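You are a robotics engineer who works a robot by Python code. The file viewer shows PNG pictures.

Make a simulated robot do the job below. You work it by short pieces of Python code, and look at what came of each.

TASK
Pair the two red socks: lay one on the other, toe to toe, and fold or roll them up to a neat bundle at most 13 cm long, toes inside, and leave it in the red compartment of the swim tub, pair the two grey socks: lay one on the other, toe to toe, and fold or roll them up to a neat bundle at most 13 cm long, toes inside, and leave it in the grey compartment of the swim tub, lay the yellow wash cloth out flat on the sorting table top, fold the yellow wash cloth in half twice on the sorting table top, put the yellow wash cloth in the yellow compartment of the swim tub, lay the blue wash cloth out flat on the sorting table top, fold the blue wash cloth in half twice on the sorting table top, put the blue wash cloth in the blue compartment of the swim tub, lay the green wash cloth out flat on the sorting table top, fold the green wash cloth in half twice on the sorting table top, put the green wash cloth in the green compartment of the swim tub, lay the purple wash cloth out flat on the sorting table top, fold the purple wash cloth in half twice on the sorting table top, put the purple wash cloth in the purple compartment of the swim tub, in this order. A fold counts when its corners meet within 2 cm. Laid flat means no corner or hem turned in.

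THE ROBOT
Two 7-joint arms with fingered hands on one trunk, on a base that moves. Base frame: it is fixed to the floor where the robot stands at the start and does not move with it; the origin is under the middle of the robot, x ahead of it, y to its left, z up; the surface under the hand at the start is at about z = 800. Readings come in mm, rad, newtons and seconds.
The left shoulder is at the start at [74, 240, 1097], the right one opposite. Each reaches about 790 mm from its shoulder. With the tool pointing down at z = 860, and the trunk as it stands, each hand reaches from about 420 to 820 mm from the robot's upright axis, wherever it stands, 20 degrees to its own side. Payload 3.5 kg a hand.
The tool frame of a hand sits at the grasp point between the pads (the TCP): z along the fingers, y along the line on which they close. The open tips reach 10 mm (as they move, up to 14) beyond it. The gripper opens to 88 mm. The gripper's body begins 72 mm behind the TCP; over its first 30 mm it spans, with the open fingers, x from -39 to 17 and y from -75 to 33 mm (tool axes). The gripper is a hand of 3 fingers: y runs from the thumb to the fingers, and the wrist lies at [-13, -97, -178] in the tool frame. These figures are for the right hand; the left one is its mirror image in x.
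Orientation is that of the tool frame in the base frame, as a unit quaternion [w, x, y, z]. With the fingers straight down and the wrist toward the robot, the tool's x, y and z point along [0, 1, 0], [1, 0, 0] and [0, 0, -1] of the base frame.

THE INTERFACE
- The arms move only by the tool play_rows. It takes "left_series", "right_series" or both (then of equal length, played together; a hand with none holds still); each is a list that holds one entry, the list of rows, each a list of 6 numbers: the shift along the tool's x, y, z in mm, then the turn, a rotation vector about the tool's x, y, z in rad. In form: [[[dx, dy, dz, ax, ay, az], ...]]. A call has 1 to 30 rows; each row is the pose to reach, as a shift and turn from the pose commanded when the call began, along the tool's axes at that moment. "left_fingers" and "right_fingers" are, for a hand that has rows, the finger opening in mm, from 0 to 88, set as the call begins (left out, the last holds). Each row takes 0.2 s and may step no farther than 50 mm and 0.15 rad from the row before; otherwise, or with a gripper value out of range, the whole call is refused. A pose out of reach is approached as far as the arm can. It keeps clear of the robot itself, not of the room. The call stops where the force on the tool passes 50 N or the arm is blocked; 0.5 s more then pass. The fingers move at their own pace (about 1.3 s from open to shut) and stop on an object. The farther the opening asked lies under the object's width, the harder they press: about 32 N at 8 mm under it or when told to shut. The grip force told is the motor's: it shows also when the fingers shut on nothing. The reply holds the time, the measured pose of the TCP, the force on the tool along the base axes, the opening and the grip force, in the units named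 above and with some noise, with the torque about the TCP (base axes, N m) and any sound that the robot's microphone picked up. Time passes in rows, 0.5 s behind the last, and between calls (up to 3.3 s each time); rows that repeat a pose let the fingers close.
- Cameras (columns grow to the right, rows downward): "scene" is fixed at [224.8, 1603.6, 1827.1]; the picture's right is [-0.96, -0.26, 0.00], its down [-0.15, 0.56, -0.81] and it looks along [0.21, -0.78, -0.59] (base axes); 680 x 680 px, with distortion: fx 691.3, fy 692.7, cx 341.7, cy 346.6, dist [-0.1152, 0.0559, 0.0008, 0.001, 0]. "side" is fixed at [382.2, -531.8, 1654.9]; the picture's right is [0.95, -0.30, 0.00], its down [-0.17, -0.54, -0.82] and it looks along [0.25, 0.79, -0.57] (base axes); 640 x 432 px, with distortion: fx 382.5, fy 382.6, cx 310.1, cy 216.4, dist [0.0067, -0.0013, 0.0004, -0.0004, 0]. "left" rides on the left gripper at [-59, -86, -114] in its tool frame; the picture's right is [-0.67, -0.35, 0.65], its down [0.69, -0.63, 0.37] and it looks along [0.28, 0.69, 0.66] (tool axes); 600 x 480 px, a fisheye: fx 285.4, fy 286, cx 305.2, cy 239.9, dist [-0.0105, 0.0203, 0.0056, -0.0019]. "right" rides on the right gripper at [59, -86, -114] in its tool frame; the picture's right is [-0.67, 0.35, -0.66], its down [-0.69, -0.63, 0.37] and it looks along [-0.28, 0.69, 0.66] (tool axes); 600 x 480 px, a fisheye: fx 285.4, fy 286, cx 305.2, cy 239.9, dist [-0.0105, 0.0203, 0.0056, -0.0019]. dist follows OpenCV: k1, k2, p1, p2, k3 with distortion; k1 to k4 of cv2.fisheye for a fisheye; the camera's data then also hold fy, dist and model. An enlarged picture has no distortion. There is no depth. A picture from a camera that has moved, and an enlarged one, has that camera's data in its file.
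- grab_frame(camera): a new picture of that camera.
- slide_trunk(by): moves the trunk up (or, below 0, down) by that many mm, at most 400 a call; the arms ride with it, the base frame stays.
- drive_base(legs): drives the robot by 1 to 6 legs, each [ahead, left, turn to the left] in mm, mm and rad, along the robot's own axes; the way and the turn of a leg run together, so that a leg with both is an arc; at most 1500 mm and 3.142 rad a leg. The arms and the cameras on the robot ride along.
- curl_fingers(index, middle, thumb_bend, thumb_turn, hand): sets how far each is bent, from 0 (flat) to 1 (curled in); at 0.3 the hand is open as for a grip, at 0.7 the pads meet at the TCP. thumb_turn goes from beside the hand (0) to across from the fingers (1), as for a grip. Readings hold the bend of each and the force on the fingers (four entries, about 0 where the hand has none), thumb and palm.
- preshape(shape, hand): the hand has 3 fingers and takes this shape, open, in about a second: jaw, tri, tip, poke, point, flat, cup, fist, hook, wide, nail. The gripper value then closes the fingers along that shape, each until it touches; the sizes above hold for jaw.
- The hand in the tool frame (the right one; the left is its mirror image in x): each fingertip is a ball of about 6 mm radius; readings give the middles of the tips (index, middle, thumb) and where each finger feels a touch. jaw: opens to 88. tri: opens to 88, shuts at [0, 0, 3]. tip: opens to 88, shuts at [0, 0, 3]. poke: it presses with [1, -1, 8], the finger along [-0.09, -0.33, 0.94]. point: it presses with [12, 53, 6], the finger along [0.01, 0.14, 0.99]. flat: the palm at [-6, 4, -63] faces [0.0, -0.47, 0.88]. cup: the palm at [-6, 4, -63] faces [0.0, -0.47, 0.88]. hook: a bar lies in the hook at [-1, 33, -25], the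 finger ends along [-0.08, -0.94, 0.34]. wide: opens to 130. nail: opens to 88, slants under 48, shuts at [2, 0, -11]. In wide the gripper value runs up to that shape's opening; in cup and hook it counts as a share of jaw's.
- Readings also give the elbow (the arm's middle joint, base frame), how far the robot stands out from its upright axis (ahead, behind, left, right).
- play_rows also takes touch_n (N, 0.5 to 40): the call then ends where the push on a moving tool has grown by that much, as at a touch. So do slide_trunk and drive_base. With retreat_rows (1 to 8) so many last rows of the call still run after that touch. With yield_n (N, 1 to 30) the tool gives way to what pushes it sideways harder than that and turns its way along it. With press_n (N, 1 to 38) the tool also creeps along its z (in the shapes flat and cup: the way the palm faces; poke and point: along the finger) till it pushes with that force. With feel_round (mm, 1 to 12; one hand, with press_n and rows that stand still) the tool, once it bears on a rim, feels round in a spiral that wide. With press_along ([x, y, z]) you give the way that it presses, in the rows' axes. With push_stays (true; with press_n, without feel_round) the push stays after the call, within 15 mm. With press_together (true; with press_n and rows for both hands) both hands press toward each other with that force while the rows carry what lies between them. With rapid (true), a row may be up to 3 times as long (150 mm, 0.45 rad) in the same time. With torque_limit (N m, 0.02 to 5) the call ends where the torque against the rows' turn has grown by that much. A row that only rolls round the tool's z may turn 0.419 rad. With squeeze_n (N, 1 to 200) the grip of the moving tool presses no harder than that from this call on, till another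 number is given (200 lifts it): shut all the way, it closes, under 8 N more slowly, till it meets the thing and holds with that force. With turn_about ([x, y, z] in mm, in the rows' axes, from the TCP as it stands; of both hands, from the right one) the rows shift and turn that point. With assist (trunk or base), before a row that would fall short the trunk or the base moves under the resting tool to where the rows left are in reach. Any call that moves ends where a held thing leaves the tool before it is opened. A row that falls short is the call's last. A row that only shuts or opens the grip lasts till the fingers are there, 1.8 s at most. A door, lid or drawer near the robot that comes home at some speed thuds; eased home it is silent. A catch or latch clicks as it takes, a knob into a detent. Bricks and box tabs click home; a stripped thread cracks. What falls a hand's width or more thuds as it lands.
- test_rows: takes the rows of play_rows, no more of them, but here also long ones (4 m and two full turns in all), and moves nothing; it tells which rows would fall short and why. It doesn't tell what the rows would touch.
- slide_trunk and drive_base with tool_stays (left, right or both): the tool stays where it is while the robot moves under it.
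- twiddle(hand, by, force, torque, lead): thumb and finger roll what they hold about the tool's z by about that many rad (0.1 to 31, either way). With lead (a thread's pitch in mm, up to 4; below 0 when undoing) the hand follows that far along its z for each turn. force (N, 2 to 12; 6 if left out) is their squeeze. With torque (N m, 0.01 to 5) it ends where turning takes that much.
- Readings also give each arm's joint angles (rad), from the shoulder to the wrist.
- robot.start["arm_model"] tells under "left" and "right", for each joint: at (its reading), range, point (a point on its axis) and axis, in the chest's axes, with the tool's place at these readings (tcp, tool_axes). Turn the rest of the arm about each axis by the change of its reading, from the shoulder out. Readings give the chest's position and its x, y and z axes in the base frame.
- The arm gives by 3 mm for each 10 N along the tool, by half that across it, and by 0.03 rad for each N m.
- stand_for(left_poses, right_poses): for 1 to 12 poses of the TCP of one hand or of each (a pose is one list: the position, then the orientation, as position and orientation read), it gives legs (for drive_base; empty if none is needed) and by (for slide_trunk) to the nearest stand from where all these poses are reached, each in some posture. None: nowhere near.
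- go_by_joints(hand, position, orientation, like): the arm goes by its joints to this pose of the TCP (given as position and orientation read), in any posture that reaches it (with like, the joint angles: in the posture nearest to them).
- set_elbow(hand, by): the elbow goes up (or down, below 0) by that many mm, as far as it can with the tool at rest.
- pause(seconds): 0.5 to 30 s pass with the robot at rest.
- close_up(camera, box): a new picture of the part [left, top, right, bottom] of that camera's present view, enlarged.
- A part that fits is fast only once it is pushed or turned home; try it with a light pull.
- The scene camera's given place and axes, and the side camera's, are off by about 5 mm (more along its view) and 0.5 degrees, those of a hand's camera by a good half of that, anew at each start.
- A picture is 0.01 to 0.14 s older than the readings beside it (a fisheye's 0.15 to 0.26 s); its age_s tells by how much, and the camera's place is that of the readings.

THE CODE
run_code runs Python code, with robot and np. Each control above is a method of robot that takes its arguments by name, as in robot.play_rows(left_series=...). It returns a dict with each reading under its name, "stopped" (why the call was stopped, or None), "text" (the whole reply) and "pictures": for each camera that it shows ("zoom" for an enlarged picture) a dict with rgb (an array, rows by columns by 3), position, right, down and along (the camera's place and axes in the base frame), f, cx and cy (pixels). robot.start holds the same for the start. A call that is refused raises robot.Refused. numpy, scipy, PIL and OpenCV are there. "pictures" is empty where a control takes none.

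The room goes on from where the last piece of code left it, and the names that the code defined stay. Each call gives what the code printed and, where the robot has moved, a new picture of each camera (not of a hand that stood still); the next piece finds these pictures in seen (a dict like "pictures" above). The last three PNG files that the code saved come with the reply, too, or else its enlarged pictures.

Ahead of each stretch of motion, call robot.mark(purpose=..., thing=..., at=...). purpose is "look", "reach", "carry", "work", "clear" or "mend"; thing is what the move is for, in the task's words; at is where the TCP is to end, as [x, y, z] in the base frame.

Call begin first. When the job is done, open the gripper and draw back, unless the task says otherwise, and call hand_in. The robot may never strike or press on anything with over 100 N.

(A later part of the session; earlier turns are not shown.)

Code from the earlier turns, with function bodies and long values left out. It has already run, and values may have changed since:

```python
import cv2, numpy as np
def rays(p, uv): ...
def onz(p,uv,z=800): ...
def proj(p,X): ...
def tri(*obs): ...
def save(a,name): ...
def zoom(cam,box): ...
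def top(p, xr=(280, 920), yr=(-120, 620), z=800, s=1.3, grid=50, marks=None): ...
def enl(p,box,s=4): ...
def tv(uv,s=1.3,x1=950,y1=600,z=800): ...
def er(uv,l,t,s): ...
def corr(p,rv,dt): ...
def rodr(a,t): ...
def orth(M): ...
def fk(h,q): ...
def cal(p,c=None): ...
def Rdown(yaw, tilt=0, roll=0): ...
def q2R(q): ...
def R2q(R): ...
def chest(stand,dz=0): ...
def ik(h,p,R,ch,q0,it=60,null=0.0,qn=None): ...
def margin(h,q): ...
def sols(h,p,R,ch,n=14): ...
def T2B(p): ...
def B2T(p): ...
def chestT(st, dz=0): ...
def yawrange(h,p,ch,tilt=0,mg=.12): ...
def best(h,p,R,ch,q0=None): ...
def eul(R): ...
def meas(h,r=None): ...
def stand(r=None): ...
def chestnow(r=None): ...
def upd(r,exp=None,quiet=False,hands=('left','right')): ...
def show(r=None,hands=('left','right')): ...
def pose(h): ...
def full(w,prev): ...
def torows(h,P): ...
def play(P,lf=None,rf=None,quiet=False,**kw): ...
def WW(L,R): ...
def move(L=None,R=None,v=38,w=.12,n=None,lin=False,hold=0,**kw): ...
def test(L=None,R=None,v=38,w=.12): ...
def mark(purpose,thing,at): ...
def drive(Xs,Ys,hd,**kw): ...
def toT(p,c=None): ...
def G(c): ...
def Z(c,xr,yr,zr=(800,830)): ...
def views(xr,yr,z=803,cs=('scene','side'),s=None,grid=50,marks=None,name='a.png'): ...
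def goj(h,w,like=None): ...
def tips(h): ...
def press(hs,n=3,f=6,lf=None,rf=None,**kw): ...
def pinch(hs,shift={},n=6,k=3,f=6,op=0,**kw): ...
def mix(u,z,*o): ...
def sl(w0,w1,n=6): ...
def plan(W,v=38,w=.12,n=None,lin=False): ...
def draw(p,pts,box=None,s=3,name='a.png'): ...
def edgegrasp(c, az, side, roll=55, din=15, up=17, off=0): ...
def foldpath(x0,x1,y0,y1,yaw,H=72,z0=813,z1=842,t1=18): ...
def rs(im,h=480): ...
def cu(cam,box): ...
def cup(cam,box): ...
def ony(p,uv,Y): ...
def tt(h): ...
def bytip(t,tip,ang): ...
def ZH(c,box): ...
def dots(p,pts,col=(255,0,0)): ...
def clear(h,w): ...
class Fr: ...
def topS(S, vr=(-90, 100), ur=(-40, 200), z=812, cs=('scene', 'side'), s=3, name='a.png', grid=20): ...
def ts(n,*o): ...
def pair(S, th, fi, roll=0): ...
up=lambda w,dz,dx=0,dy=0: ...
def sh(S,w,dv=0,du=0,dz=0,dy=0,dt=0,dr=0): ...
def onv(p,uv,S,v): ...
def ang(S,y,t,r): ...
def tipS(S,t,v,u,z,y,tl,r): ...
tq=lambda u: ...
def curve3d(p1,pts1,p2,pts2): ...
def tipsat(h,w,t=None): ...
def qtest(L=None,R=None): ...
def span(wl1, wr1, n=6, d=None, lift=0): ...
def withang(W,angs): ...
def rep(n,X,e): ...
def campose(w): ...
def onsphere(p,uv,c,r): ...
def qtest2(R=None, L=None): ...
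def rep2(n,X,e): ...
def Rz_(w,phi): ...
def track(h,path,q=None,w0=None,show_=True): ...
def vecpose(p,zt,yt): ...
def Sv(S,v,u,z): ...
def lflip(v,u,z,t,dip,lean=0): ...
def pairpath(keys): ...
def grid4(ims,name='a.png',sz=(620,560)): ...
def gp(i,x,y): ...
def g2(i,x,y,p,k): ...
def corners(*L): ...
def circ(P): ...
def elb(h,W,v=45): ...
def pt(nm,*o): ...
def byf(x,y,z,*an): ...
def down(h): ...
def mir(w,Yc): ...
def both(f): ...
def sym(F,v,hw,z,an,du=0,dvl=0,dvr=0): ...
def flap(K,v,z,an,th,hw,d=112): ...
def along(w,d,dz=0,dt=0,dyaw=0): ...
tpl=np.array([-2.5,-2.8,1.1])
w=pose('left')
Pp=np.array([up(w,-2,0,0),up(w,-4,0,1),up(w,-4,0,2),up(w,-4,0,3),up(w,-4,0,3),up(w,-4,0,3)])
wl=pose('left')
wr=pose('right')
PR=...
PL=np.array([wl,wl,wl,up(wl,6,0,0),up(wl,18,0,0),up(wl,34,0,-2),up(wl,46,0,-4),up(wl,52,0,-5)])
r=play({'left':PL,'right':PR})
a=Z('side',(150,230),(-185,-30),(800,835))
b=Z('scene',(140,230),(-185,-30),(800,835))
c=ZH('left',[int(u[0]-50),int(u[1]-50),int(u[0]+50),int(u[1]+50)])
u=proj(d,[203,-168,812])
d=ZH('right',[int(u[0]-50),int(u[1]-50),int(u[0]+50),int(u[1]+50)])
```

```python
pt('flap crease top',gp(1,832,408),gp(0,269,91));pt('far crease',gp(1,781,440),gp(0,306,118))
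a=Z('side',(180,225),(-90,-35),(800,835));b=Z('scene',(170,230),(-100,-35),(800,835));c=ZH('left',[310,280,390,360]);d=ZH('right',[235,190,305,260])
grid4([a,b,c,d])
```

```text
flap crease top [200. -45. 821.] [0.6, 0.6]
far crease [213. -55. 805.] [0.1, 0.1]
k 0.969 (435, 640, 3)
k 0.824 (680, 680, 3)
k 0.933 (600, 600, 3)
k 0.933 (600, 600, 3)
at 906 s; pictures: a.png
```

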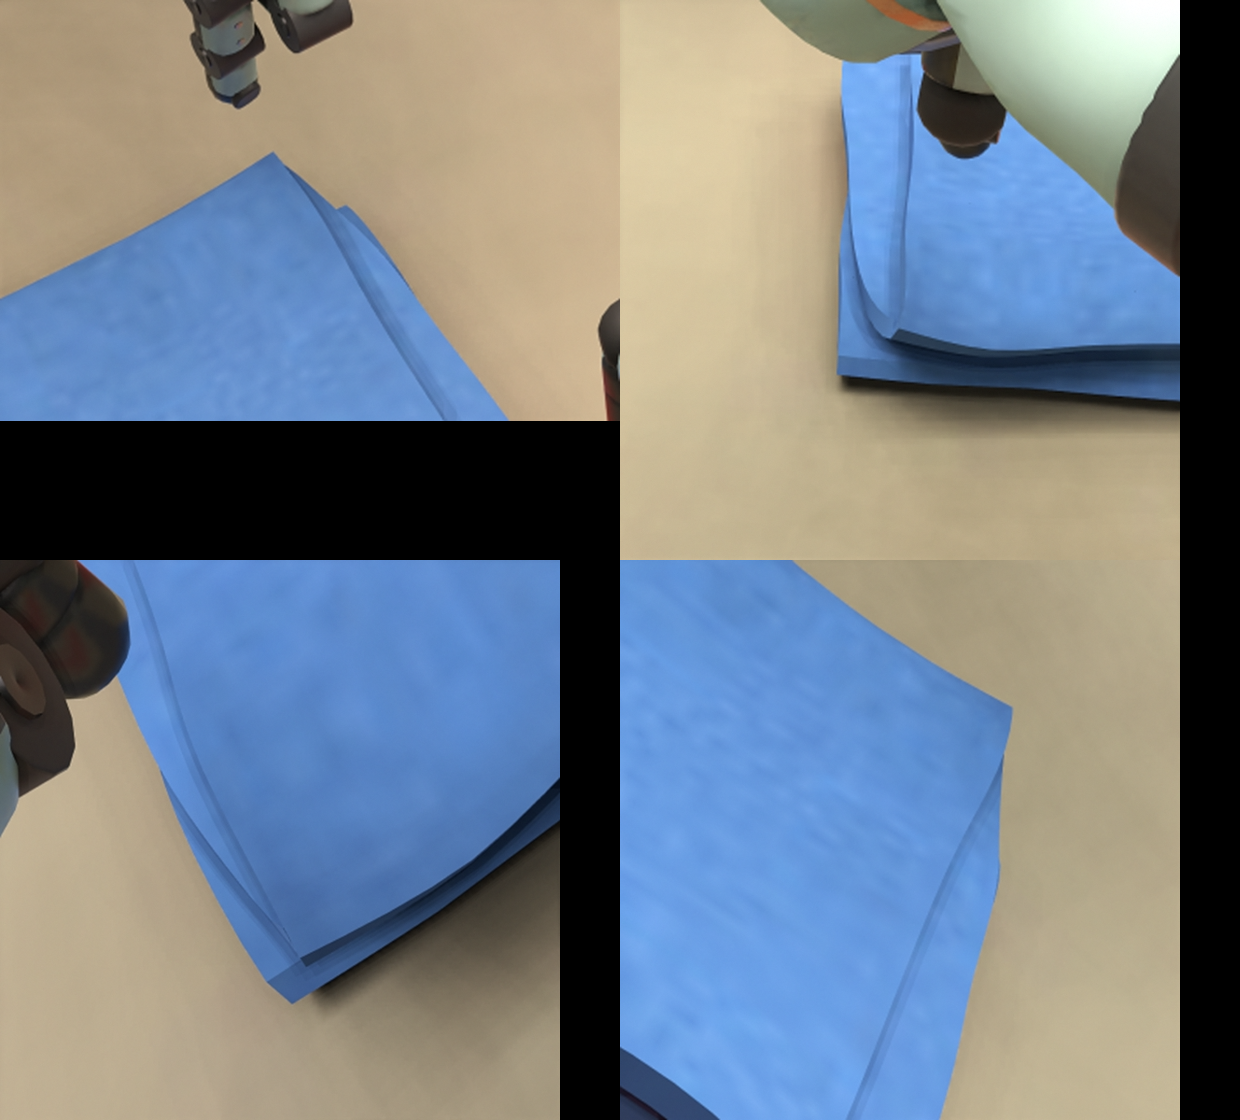

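```python
aL=(-88,12,0);aR=(88,16,3)
wl=bytip(tpl,(208,-60,820),aL);wr=bytip(np.array([2.6,-1.5,2]),(212.5,-141,825),aR)
WL=[up(wl,25,0,0),wl];WR=[up(wr,30,0,-15),wr]
print(qtest(L=WL,R=WR))
mark('mend','blue wash cloth',wl)
r=move(L=WL,R=WR,v=18,quiet=True)
print(tips('right').round(1),tips('left').round(1))
a=Z('side',(150,230),(-185,-30),(800,835));b=Z('scene',(140,230),(-185,-30),(800,835));c=ZH('left',[240,200,460,420]);d=ZH('right',[200,160,400,360])
grid4([a,b,c,d])
```

```text
every row is in reach
[[ 213.6 -138.4  824.7]
 [ 225.3 -152.5  862.4]
 [ 213.4 -150.5  859.4]] [[210.4 -62.8 820.9]
 [218.8 -49.7 861.7]
 [207.1 -51.4 857.9]]
k 0.969 (435, 640, 3)
k 0.824 (680, 680, 3)
k 0.933 (600, 600, 3)
k 0.933 (600, 600, 3)
at 908 s; pictures: scene, right, left, side, a.png
```

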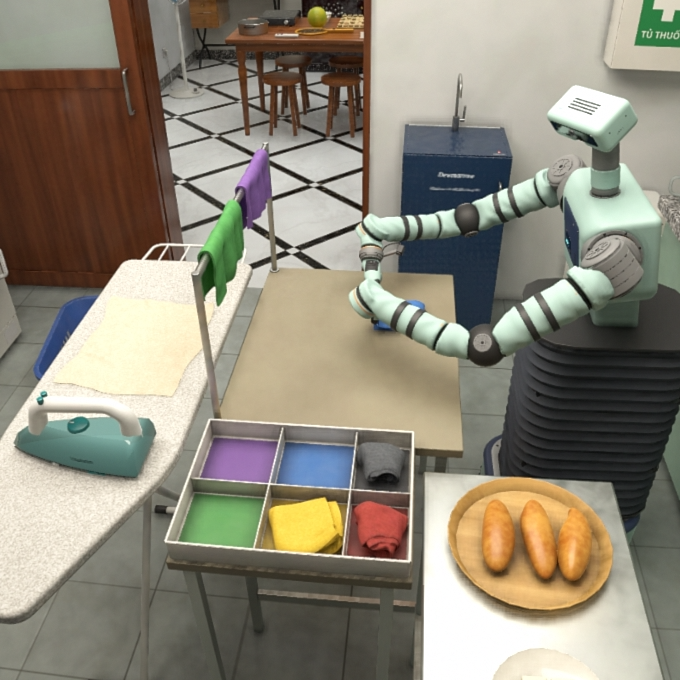

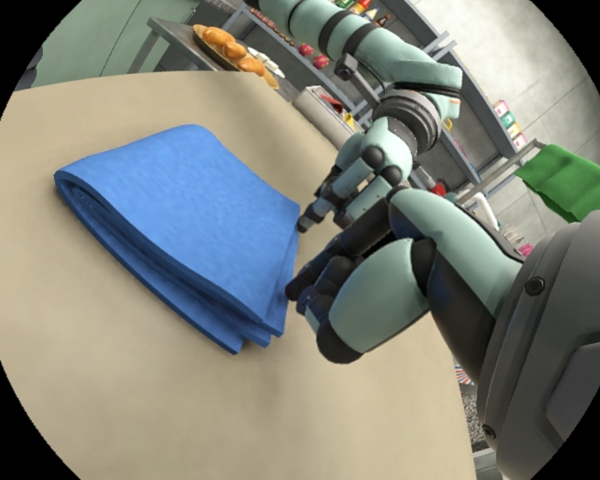

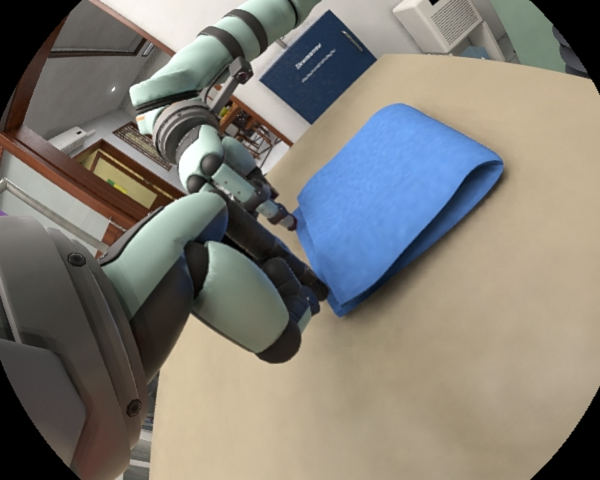

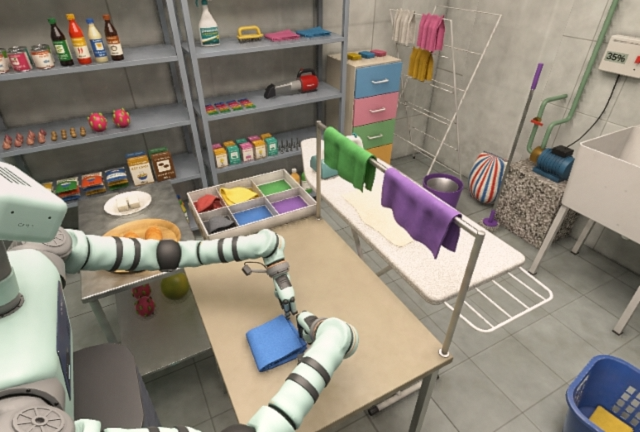

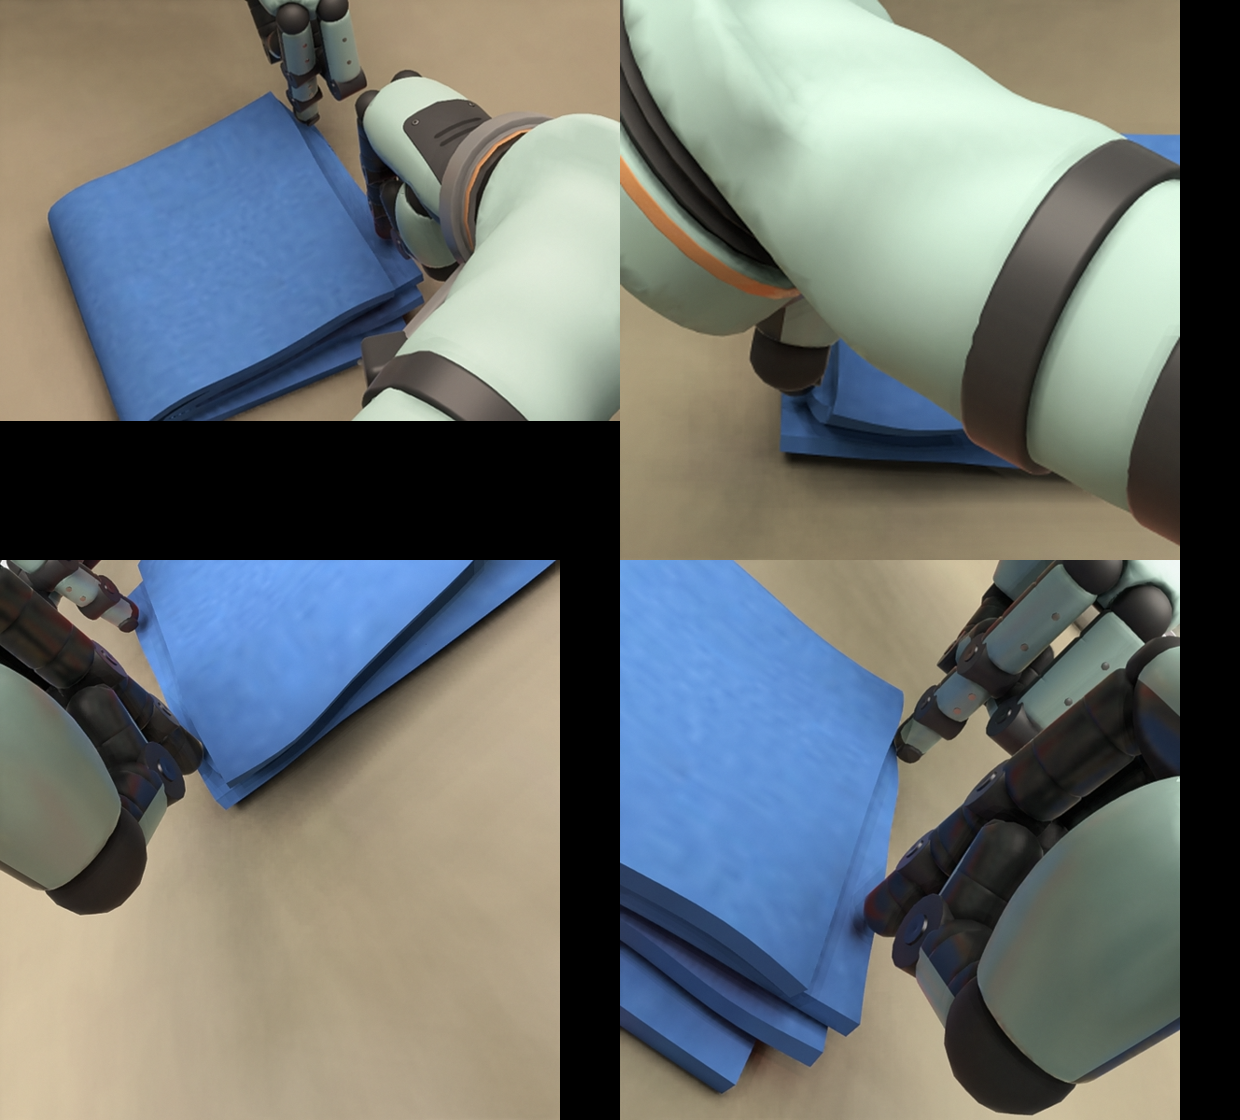

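```python
w=pose('left');Pp=np.array([up(w,-2,-1,1),up(w,-4,-2,2)]+[up(w,-4,-2,2)]*4)
r=play({'left':Pp},press_n=4,push_stays=True,press_along=down('left'),quiet=True)
print(tips('left').round(1))
w=pose('right');Pp=np.array([up(w,-3,0,0),up(w,-6,0,0),up(w,-6,0,0),up(w,-6,-.5,-2),up(w,-6,-1,-4),up(w,-6,-1.5,-6),up(w,-6,-2,-8),up(w,-6,-2,-9)])
r=play({'right':Pp},press_n=2,press_along=down('right'))
print(tips('right').round(1),tips('left').round(1),r['left_ft_force'])
a=Z('side',(150,230),(-185,-30),(800,835));b=Z('scene',(140,230),(-185,-30),(800,835));c=ZH('left',[240,200,460,420]);d=ZH('right',[200,220,340,360])
grid4([a,b,c,d])
```

```text
[[206.8 -60.2 812.5]
 [215.1 -48.3 854.2]
 [203.4 -49.9 850.4]]
t 910.9 stopped: None
  R [ 212.9 -148.   816.6] [87.9 16.1  2.9] F [-0.1  1.3  2.2] open 0.0 grip 0.1 q [ 1.1  0.4 -0.5  1.   2.  -1.5 -0.7]
  > right joints allow a turn about the tool's z of: [3.142, -0.524]
[[ 211.1 -146.   813.9]
 [ 222.3 -162.1  852.2]
 [ 210.4 -160.1  849.2]] [[208.2 -59.8 812.8]
 [216.5 -47.  853.3]
 [204.8 -48.6 849.5]] [-0.8, -0.2, 4.7]
k 0.969 (435, 640, 3)
k 0.824 (680, 680, 3)
k 0.933 (600, 600, 3)
k 0.933 (600, 600, 3)
at 911 s; pictures: scene, right, left, side, a.png
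```

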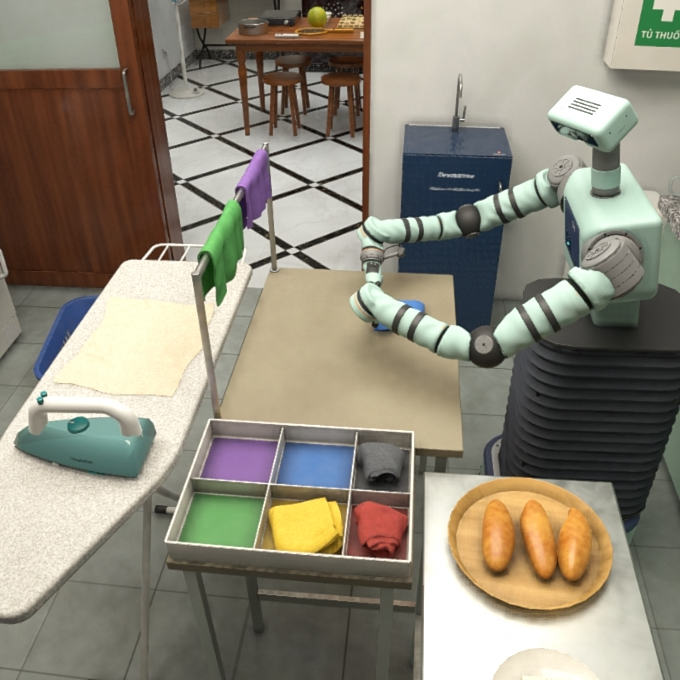

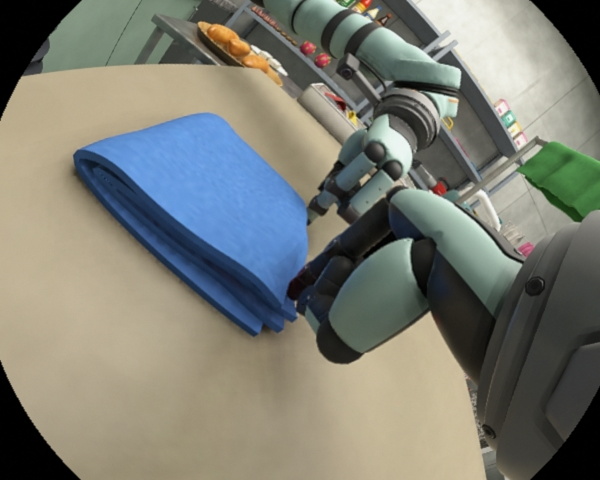

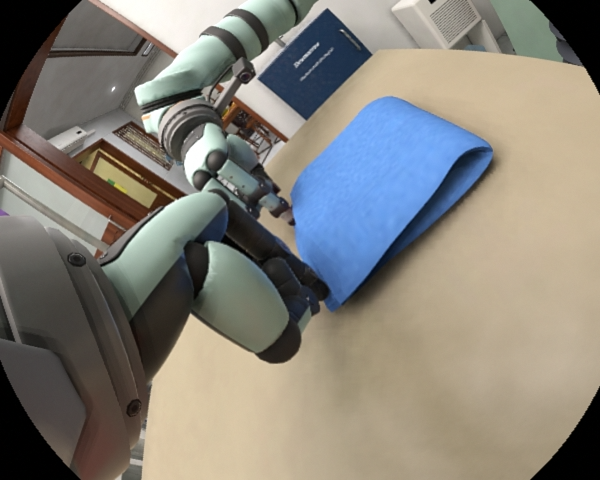

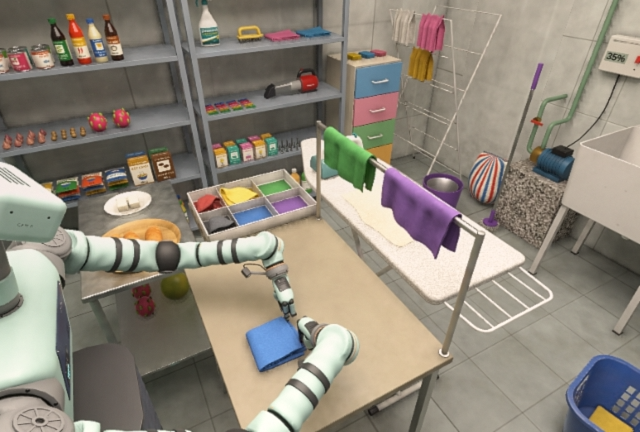

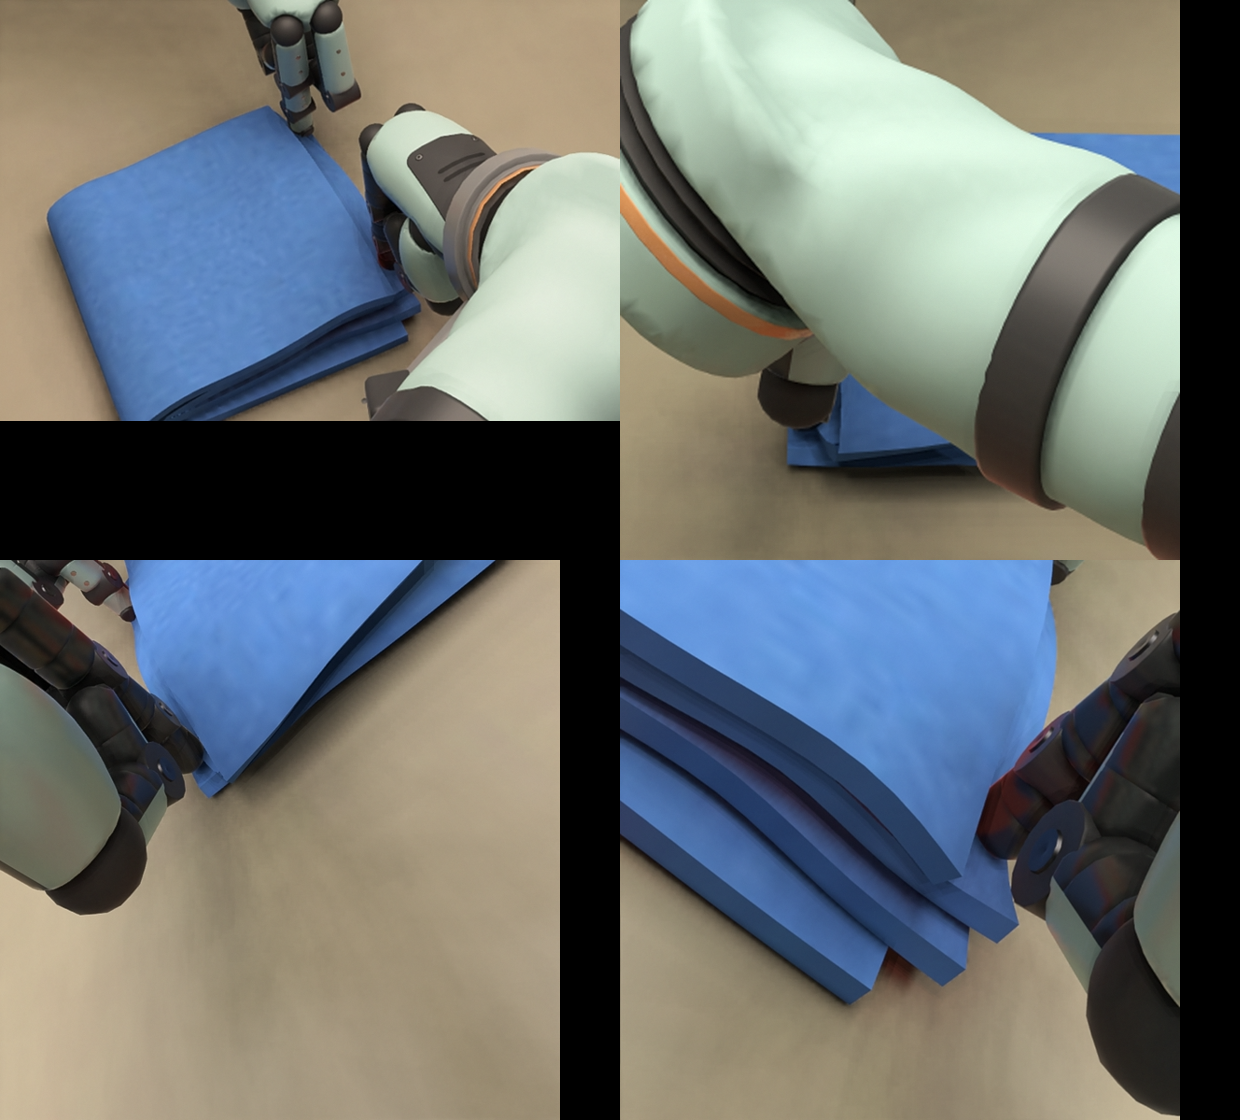

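```python
w=pose('right');Pp=np.array([up(w,0,0,-k) for k in (1.5,3,4.5,6,7,7)])
r=play({'right':Pp},press_n=3,press_along=down('right'))
print(tips('right').round(1),tips('left').round(1),r['left_ft_force'])
a=Z('side',(150,230),(-185,-30),(800,835));b=Z('scene',(140,230),(-185,-30),(800,835));c=ZH('left',[240,200,460,420]);d=ZH('right',[200,220,340,360])
grid4([a,b,c,d])
```

```text
t 912.6 stopped: None
  R [ 214.2 -154.3  813.6] [87.6 16.   3. ] F [0.3 1.  2.7] open 0.0 grip 0.0 q [ 1.   0.4 -0.5  1.   2.  -1.5 -0.7]
  > right joints allow a turn about the tool's z of: [3.316, -0.524]
[[ 212.2 -156.   811.2]
 [ 223.6 -168.4  849.2]
 [ 210.2 -166.2  845.6]] [[206.9 -59.1 812.2]
 [215.4 -47.5 852.3]
 [203.7 -49.1 848.5]] [0.9, -1.2, 4.1]
k 0.969 (435, 640, 3)
k 0.824 (680, 680, 3)
k 0.933 (600, 600, 3)
k 0.933 (600, 600, 3)
at 913 s; pictures: scene, right, side, a.png
```

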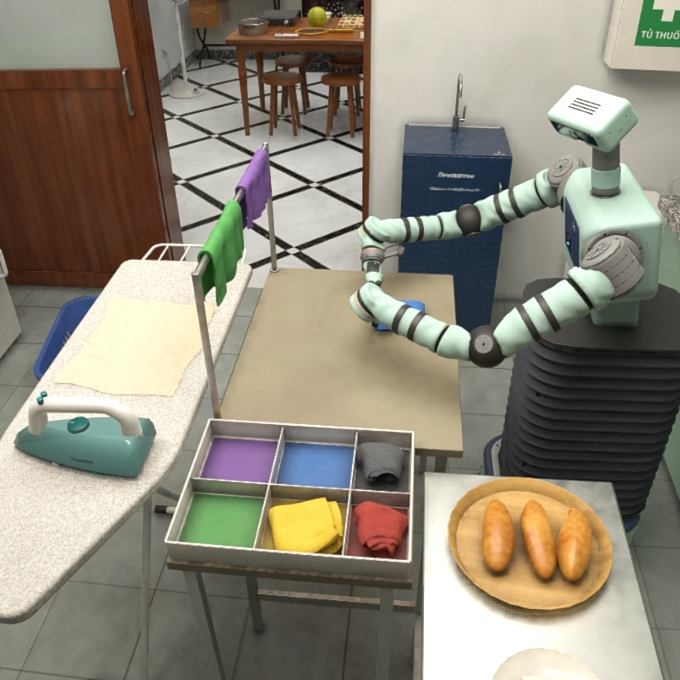

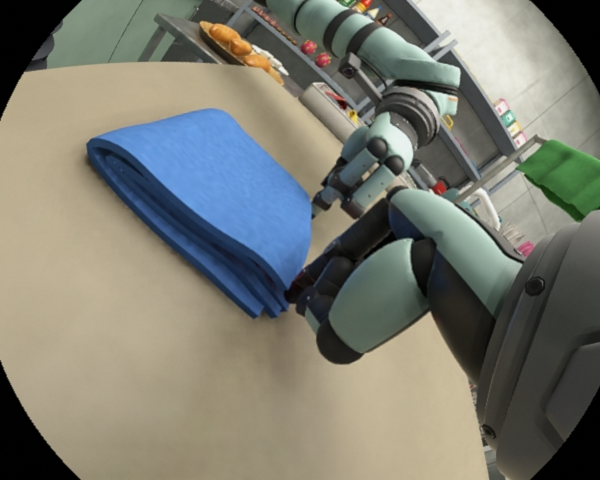

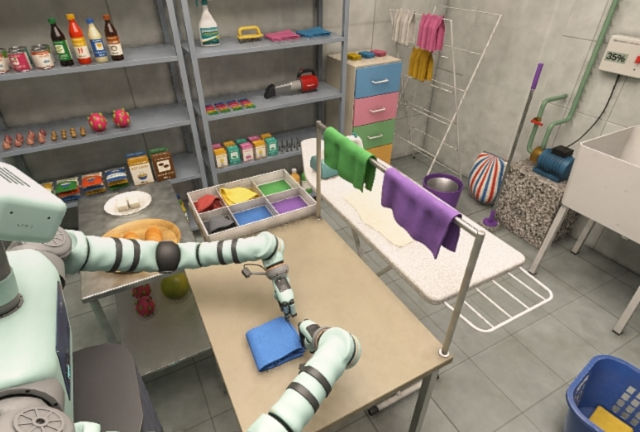

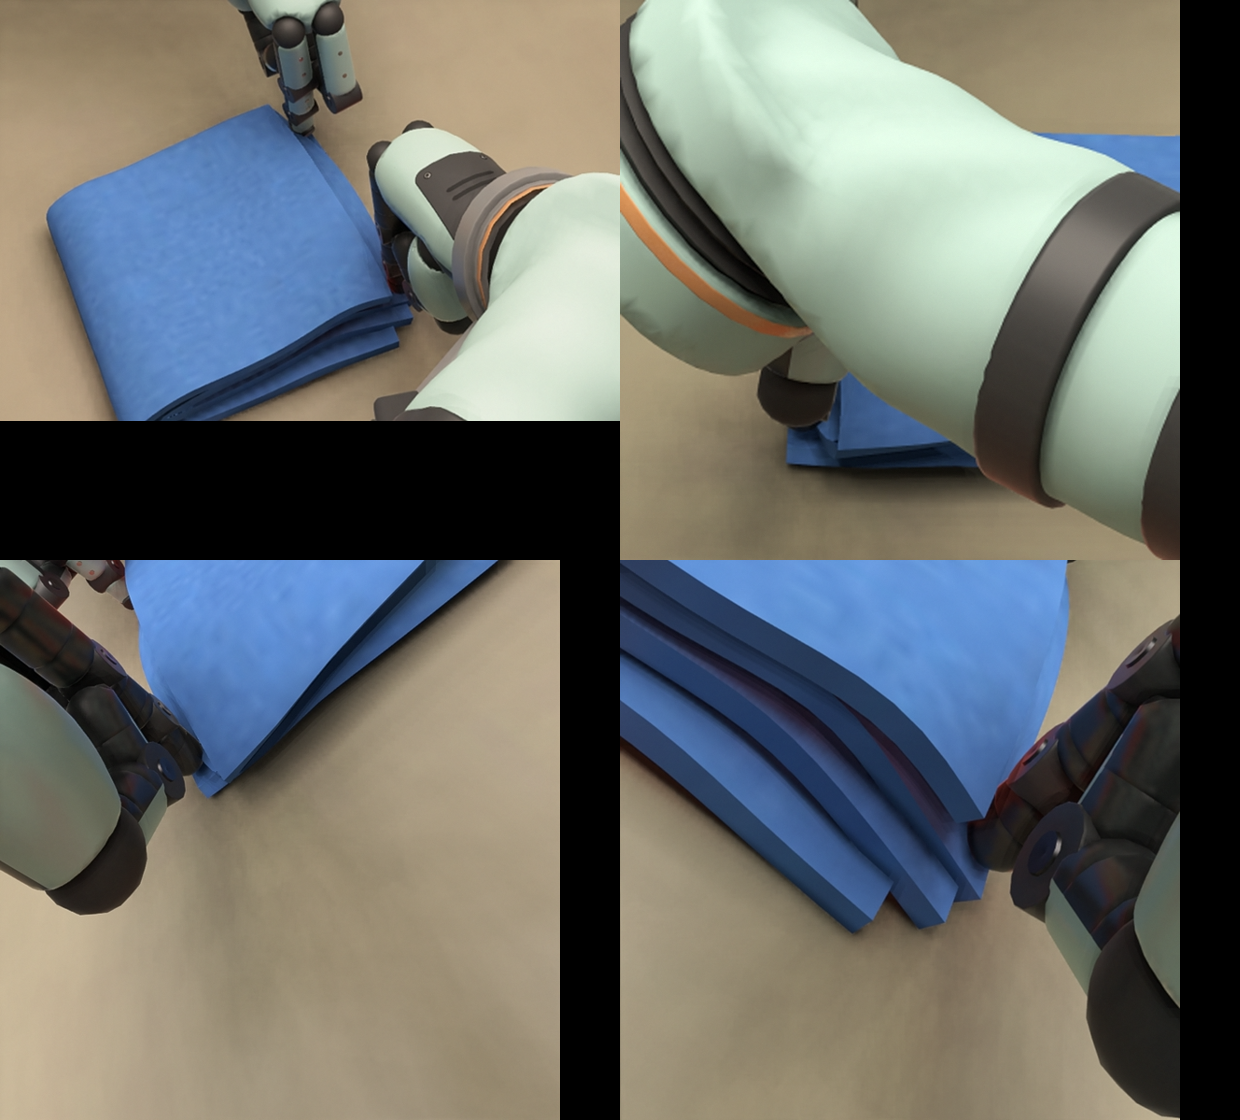

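```python
wl=pose('left');wr=pose('right')
mark('clear','blue wash cloth',up(wr,70,0,-60))
PR=np.array([wr,wr,up(wr,4,0,-1),up(wr,12,1,-4),up(wr,26,3,-10),up(wr,42,3,-22),up(wr,56,0,-40),up(wr,66,-4,-60),up(wr,70,-6,-72),up(wr,71,-6,-76)])
PL=np.array([up(wl,4,1,0),up(wl,12,3,0),up(wl,22,3,0),up(wl,32,0,0),up(wl,42,-6,0),up(wl,50,-14,-1),up(wl,54,-22,-2),up(wl,56,-28,-3),up(wl,56,-32,-4),up(wl,56,-33,-4)])
r=play({'left':PL,'right':PR})
def cz(cam,P,k=50):
    p=G(cam);u=proj(p,P);return ZH(cam,[int(max(0,u[0]-k)),int(max(0,u[1]-k)),int(min(600,u[0]+k)),int(min(480,u[1]+k))])
a=Z('side',(170,230),(-190,-130),(800,825));b=Z('scene',(170,230),(-190,-130),(800,825));c=cz('left',[207,-168,812],35);d=cz('right',[207,-168,812],40)
grid4([a,b,c,d])
```

```text
t 915.0 stopped: None
  L [175.4 -65.5 869.3] [-87.8  12.    0.1] F [-1.  -0.2 -0.2] open 0.0 grip 0.1 q [ 1.   0.5 -0.5  1.4  1.9 -1.6 -0.4]
  R [ 208.5 -231.7  883.8] [87.9 16.1  2.9] F [ 1.4 -0.   0.1] open 0.0 grip 0.0 q [ 1.   0.6 -0.4  1.2  2.2 -1.7 -0.6]
  > left joints allow a turn about the tool's z of: [3.665, -2.443] | right joints allow a turn about the tool's z of: [2.618, -0.873]
k 0.969 (435, 640, 3)
k 0.824 (680, 680, 3)
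k 0.933 (600, 600, 3)
k 0.933 (600, 600, 3)
at 915 s; pictures: scene, right, left, side, a.png
```

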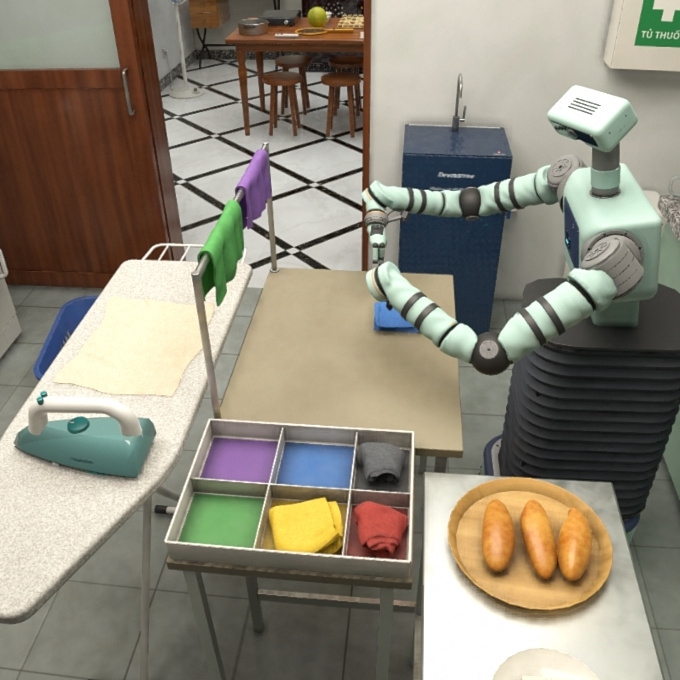

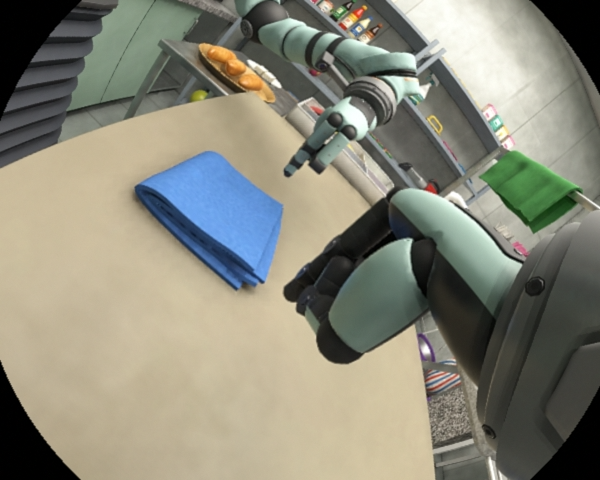

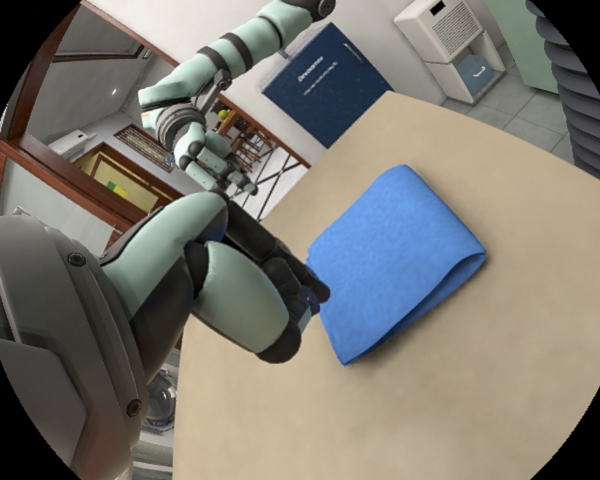

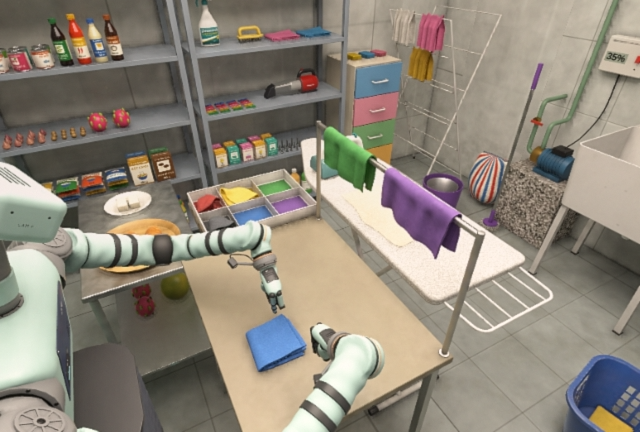

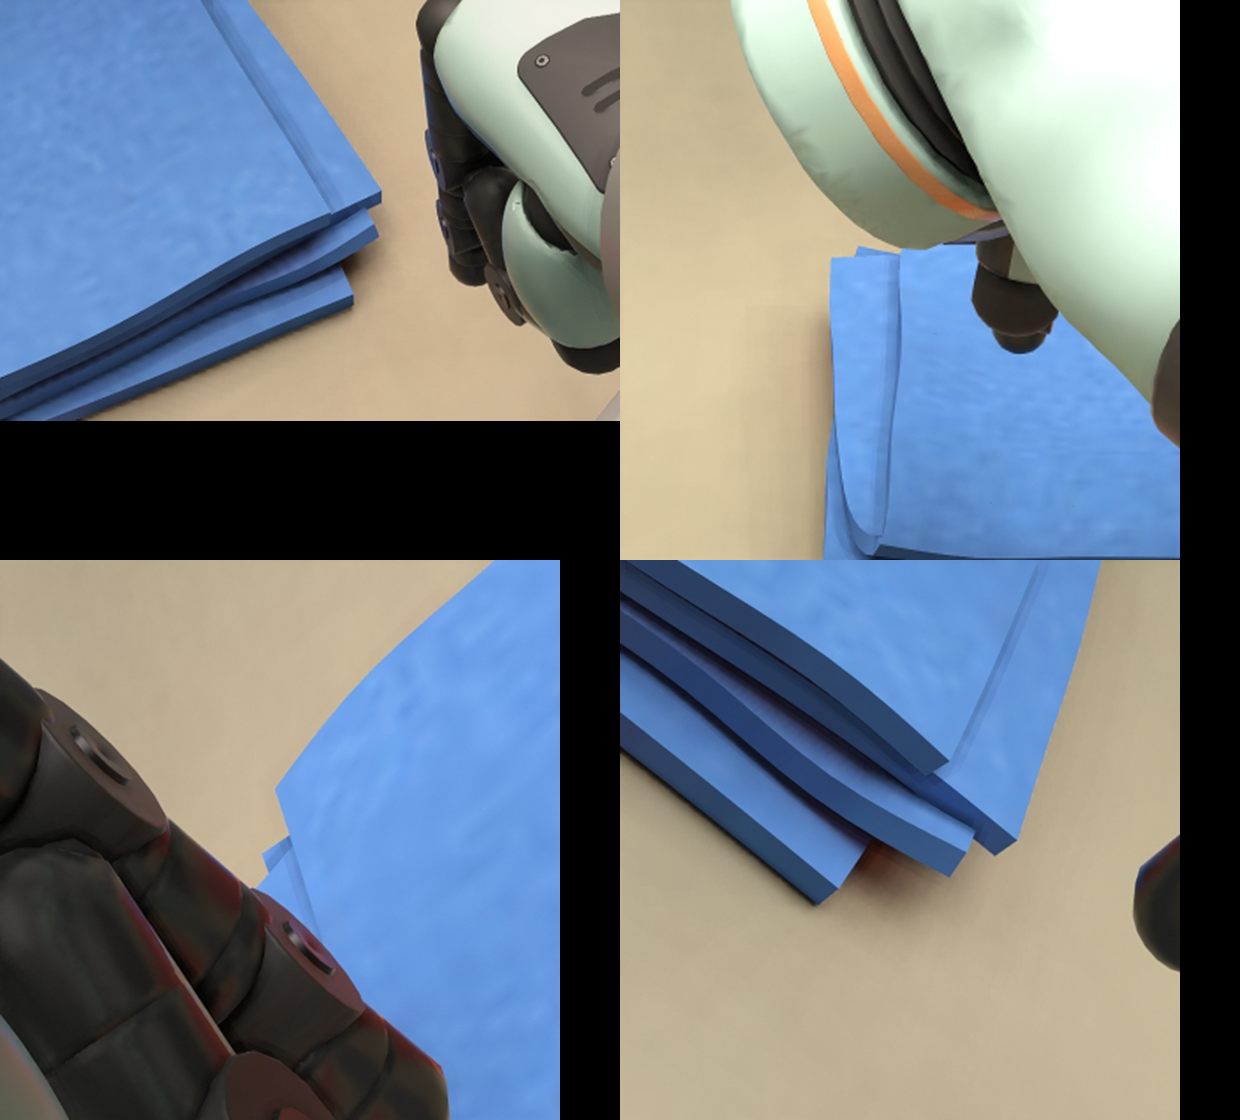

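```python
P=corners([gp(0,330,213),gp(2,276,790),gp(3,948,762)],[gp(0,381,193),gp(1,831,257),gp(3,1017,840)],[gp(0,374,225),gp(1,857,247),gp(2,262,854),gp(3,966,853)],[gp(0,353,296),gp(3,838,889)])
print('T4 by z',onz(*gp(0,353,296),804.5).round(1),onz(*gp(0,353,305),800).round(1),onz(*gp(3,838,889),804.5).round(1))
```

```text
T1 [ 201.7 -166.3  820.6] [0.4, 1.7, 2.0]
T2 [ 217.3 -163.4  815.6] [1.1, 0.4, 1.5]
T3 [ 211.6 -169.4  813.4] [0.4, 0.7, 2.1, 2.0]
T4 [ 201.5 -180.2  806.6] [1.1, 1.1]
{'12': (17, 16), '13': (13, 10), '14': (20, 14), '23': (9, 8), '24': (25, 23), '34': (16, 15)}
T4 by z [ 200.9 -179.   804.5] [ 201.2 -178.3  800. ] [ 203.3 -177.9  804.5]
at 915 s; pictures: none, as the robot has not moved
```

```python
aL=(-90,22,0);aR=(88,24,3)
wl=bytip(tpl,(209.5,-138,826),aL);wr=bytip(np.array([2.6,-1.5,2]),(190,-186,807),aR)
WL=[up(wl,30,-6,20),wl];WR=[up(wr,30,2,-18),up(wr,8,0,-5),wr]
print(qtest(L=WL,R=[WR[0],wr]),clear('right',wr))
mark('mend','blue wash cloth',wr)
r=move(L=WL,R=WR,v=18,quiet=True) if False else None
P2=plan({'left':[WL[0],up(wl,8,0,3),wl],'right':WR},v=18);r=play(P2)
print(tips('right').round(1),tips('left').round(1))
a=Z('side',(150,230),(-195,-110),(800,825));b=Z('scene',(140,230),(-185,-30),(800,835));c=ZH('left',[240,200,400,360]);d=ZH('right',[210,210,350,350])
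grid4([a,b,c,d])
```

```text
every row is in reach ('body low', array([ 232. , -283.8,  842.6]), 'wrist', array([ 209.4, -346.8,  931.6]), 'cam', array([ 135.4, -309.7,  881.2]))
t 917.4 stopped: None
  L [ 214.3 -135.9  828.3] [-90.2  21.9   0.2] F [0.7 0.7 0.4] open 0.0 grip 0.0 q [ 1.1  0.3 -0.4  1.   1.9 -1.4 -0.8]
  R [ 192.3 -184.7  809.2] [87.9 24.1  2.7] F [-0.1  0.2  0.1] open 0.0 grip 0.2 q [ 0.9  0.5 -0.4  1.1  2.1 -1.6 -0.8]
  > left joints allow a turn about the tool's z of: [0.349, -2.618] | right joints allow a turn about the tool's z of: [3.142, -0.873]
[[ 190.2 -185.3  806.6]
 [ 201.4 -203.7  842.6]
 [ 188.9 -201.6  840.6]] [[ 212.4 -136.4  826.4]
 [ 221.2 -118.6  864.2]
 [ 209.5 -120.4  860.7]]
k 0.969 (435, 640, 3)
k 0.824 (680, 680, 3)
k 0.933 (600, 600, 3)
k 0.933 (600, 600, 3)
at 917 s; pictures: scene, right, left, side, a.png
```

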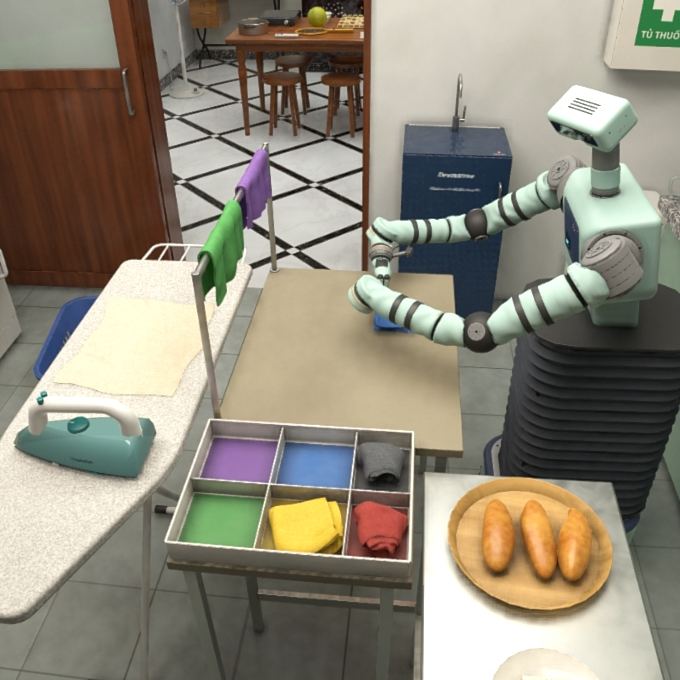

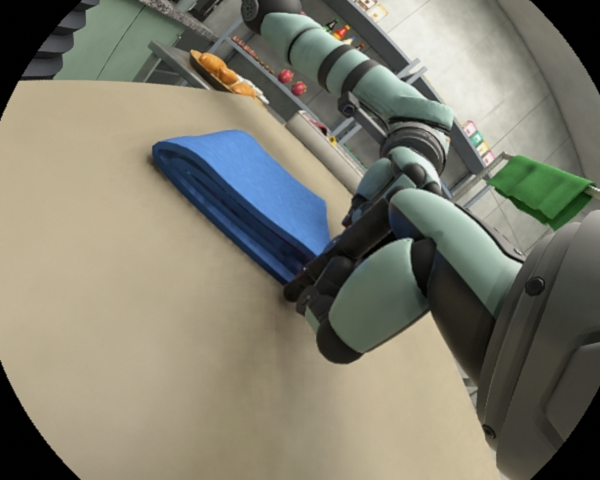

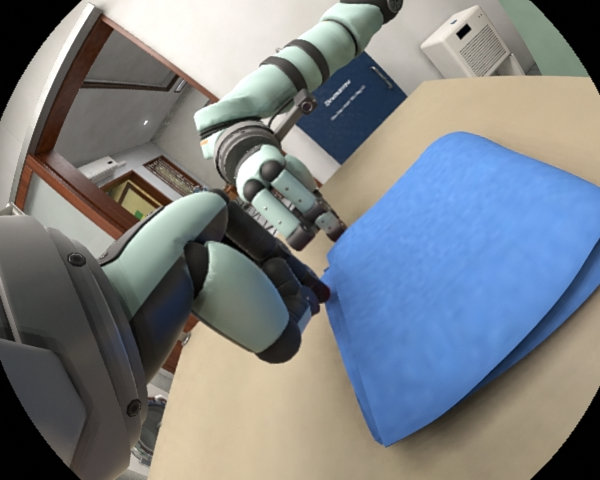

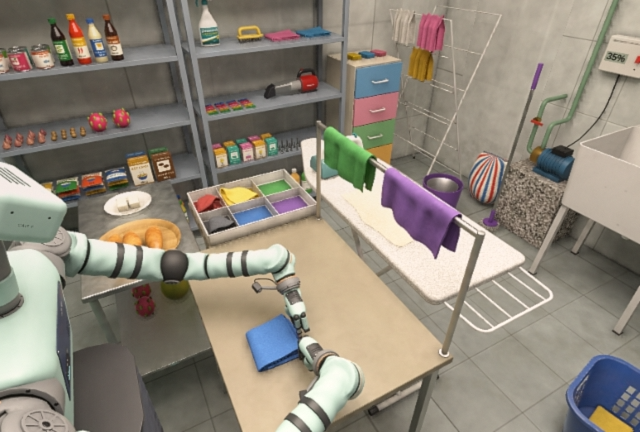

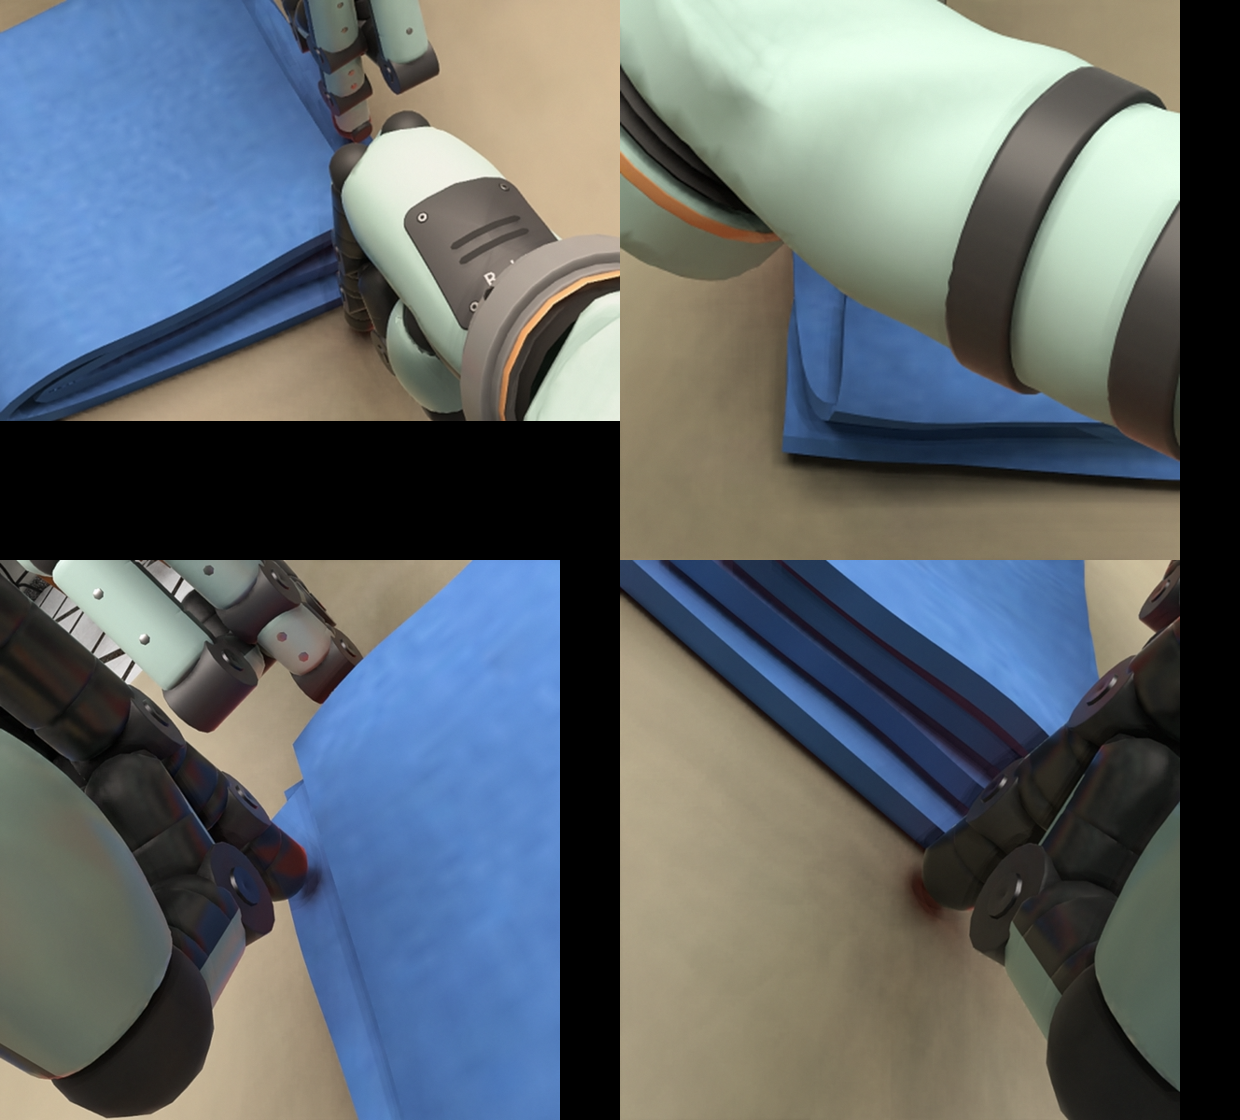

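```python
w=pose('left');wr=pose('right')
PL=np.array([up(w,-5,-1.5,0),up(w,-10,-2.5,0),up(w,-12.5,-3,0),up(w,-13,-3,0)]+[up(w,-13,-3-.15*k,-k) for k in (2,4,6,8,10,12,12)])
PR=np.array([up(wr,-1,0,.5)]+[up(wr,-1.8,0,1)]*(len(PL)-1))
r=play({'left':PL,'right':PR})
print(tips('right').round(1),tips('left').round(1))
a=Z('side',(150,230),(-195,-110),(800,825));b=Z('scene',(140,230),(-185,-30),(800,835));c=ZH('left',[240,200,400,360]);d=ZH('right',[210,210,350,350])
grid4([a,b,c,d])
```

```text
t 919.8 stopped: None
  L [ 206.4 -149.9  816.7] [-90.2  21.9   0.2] F [ 0.  -0.5  1.2] open 0.0 grip 0.0 q [ 1.1  0.2 -0.5  0.9  1.9 -1.4 -0.8]
  R [ 191.6 -185.4  807.8] [87.9 24.1  2.7] F [ 0.4 -0.7 -0.1] open 0.0 grip 0.0 q [ 0.9  0.5 -0.4  1.1  2.1 -1.6 -0.8]
  > left joints allow a turn about the tool's z of: [0.349, -2.443] | right joints allow a turn about the tool's z of: [3.142, -0.873]
[[ 189.2 -184.5  805.1]
 [ 200.7 -204.5  841.2]
 [ 188.1 -202.3  839.2]] [[ 205.4 -153.1  814.5]
 [ 213.2 -132.6  852.6]
 [ 201.5 -134.4  849.1]]
k 0.969 (435, 640, 3)
k 0.824 (680, 680, 3)
k 0.933 (600, 600, 3)
k 0.933 (600, 600, 3)
at 920 s; pictures: scene, left, side, a.png
```

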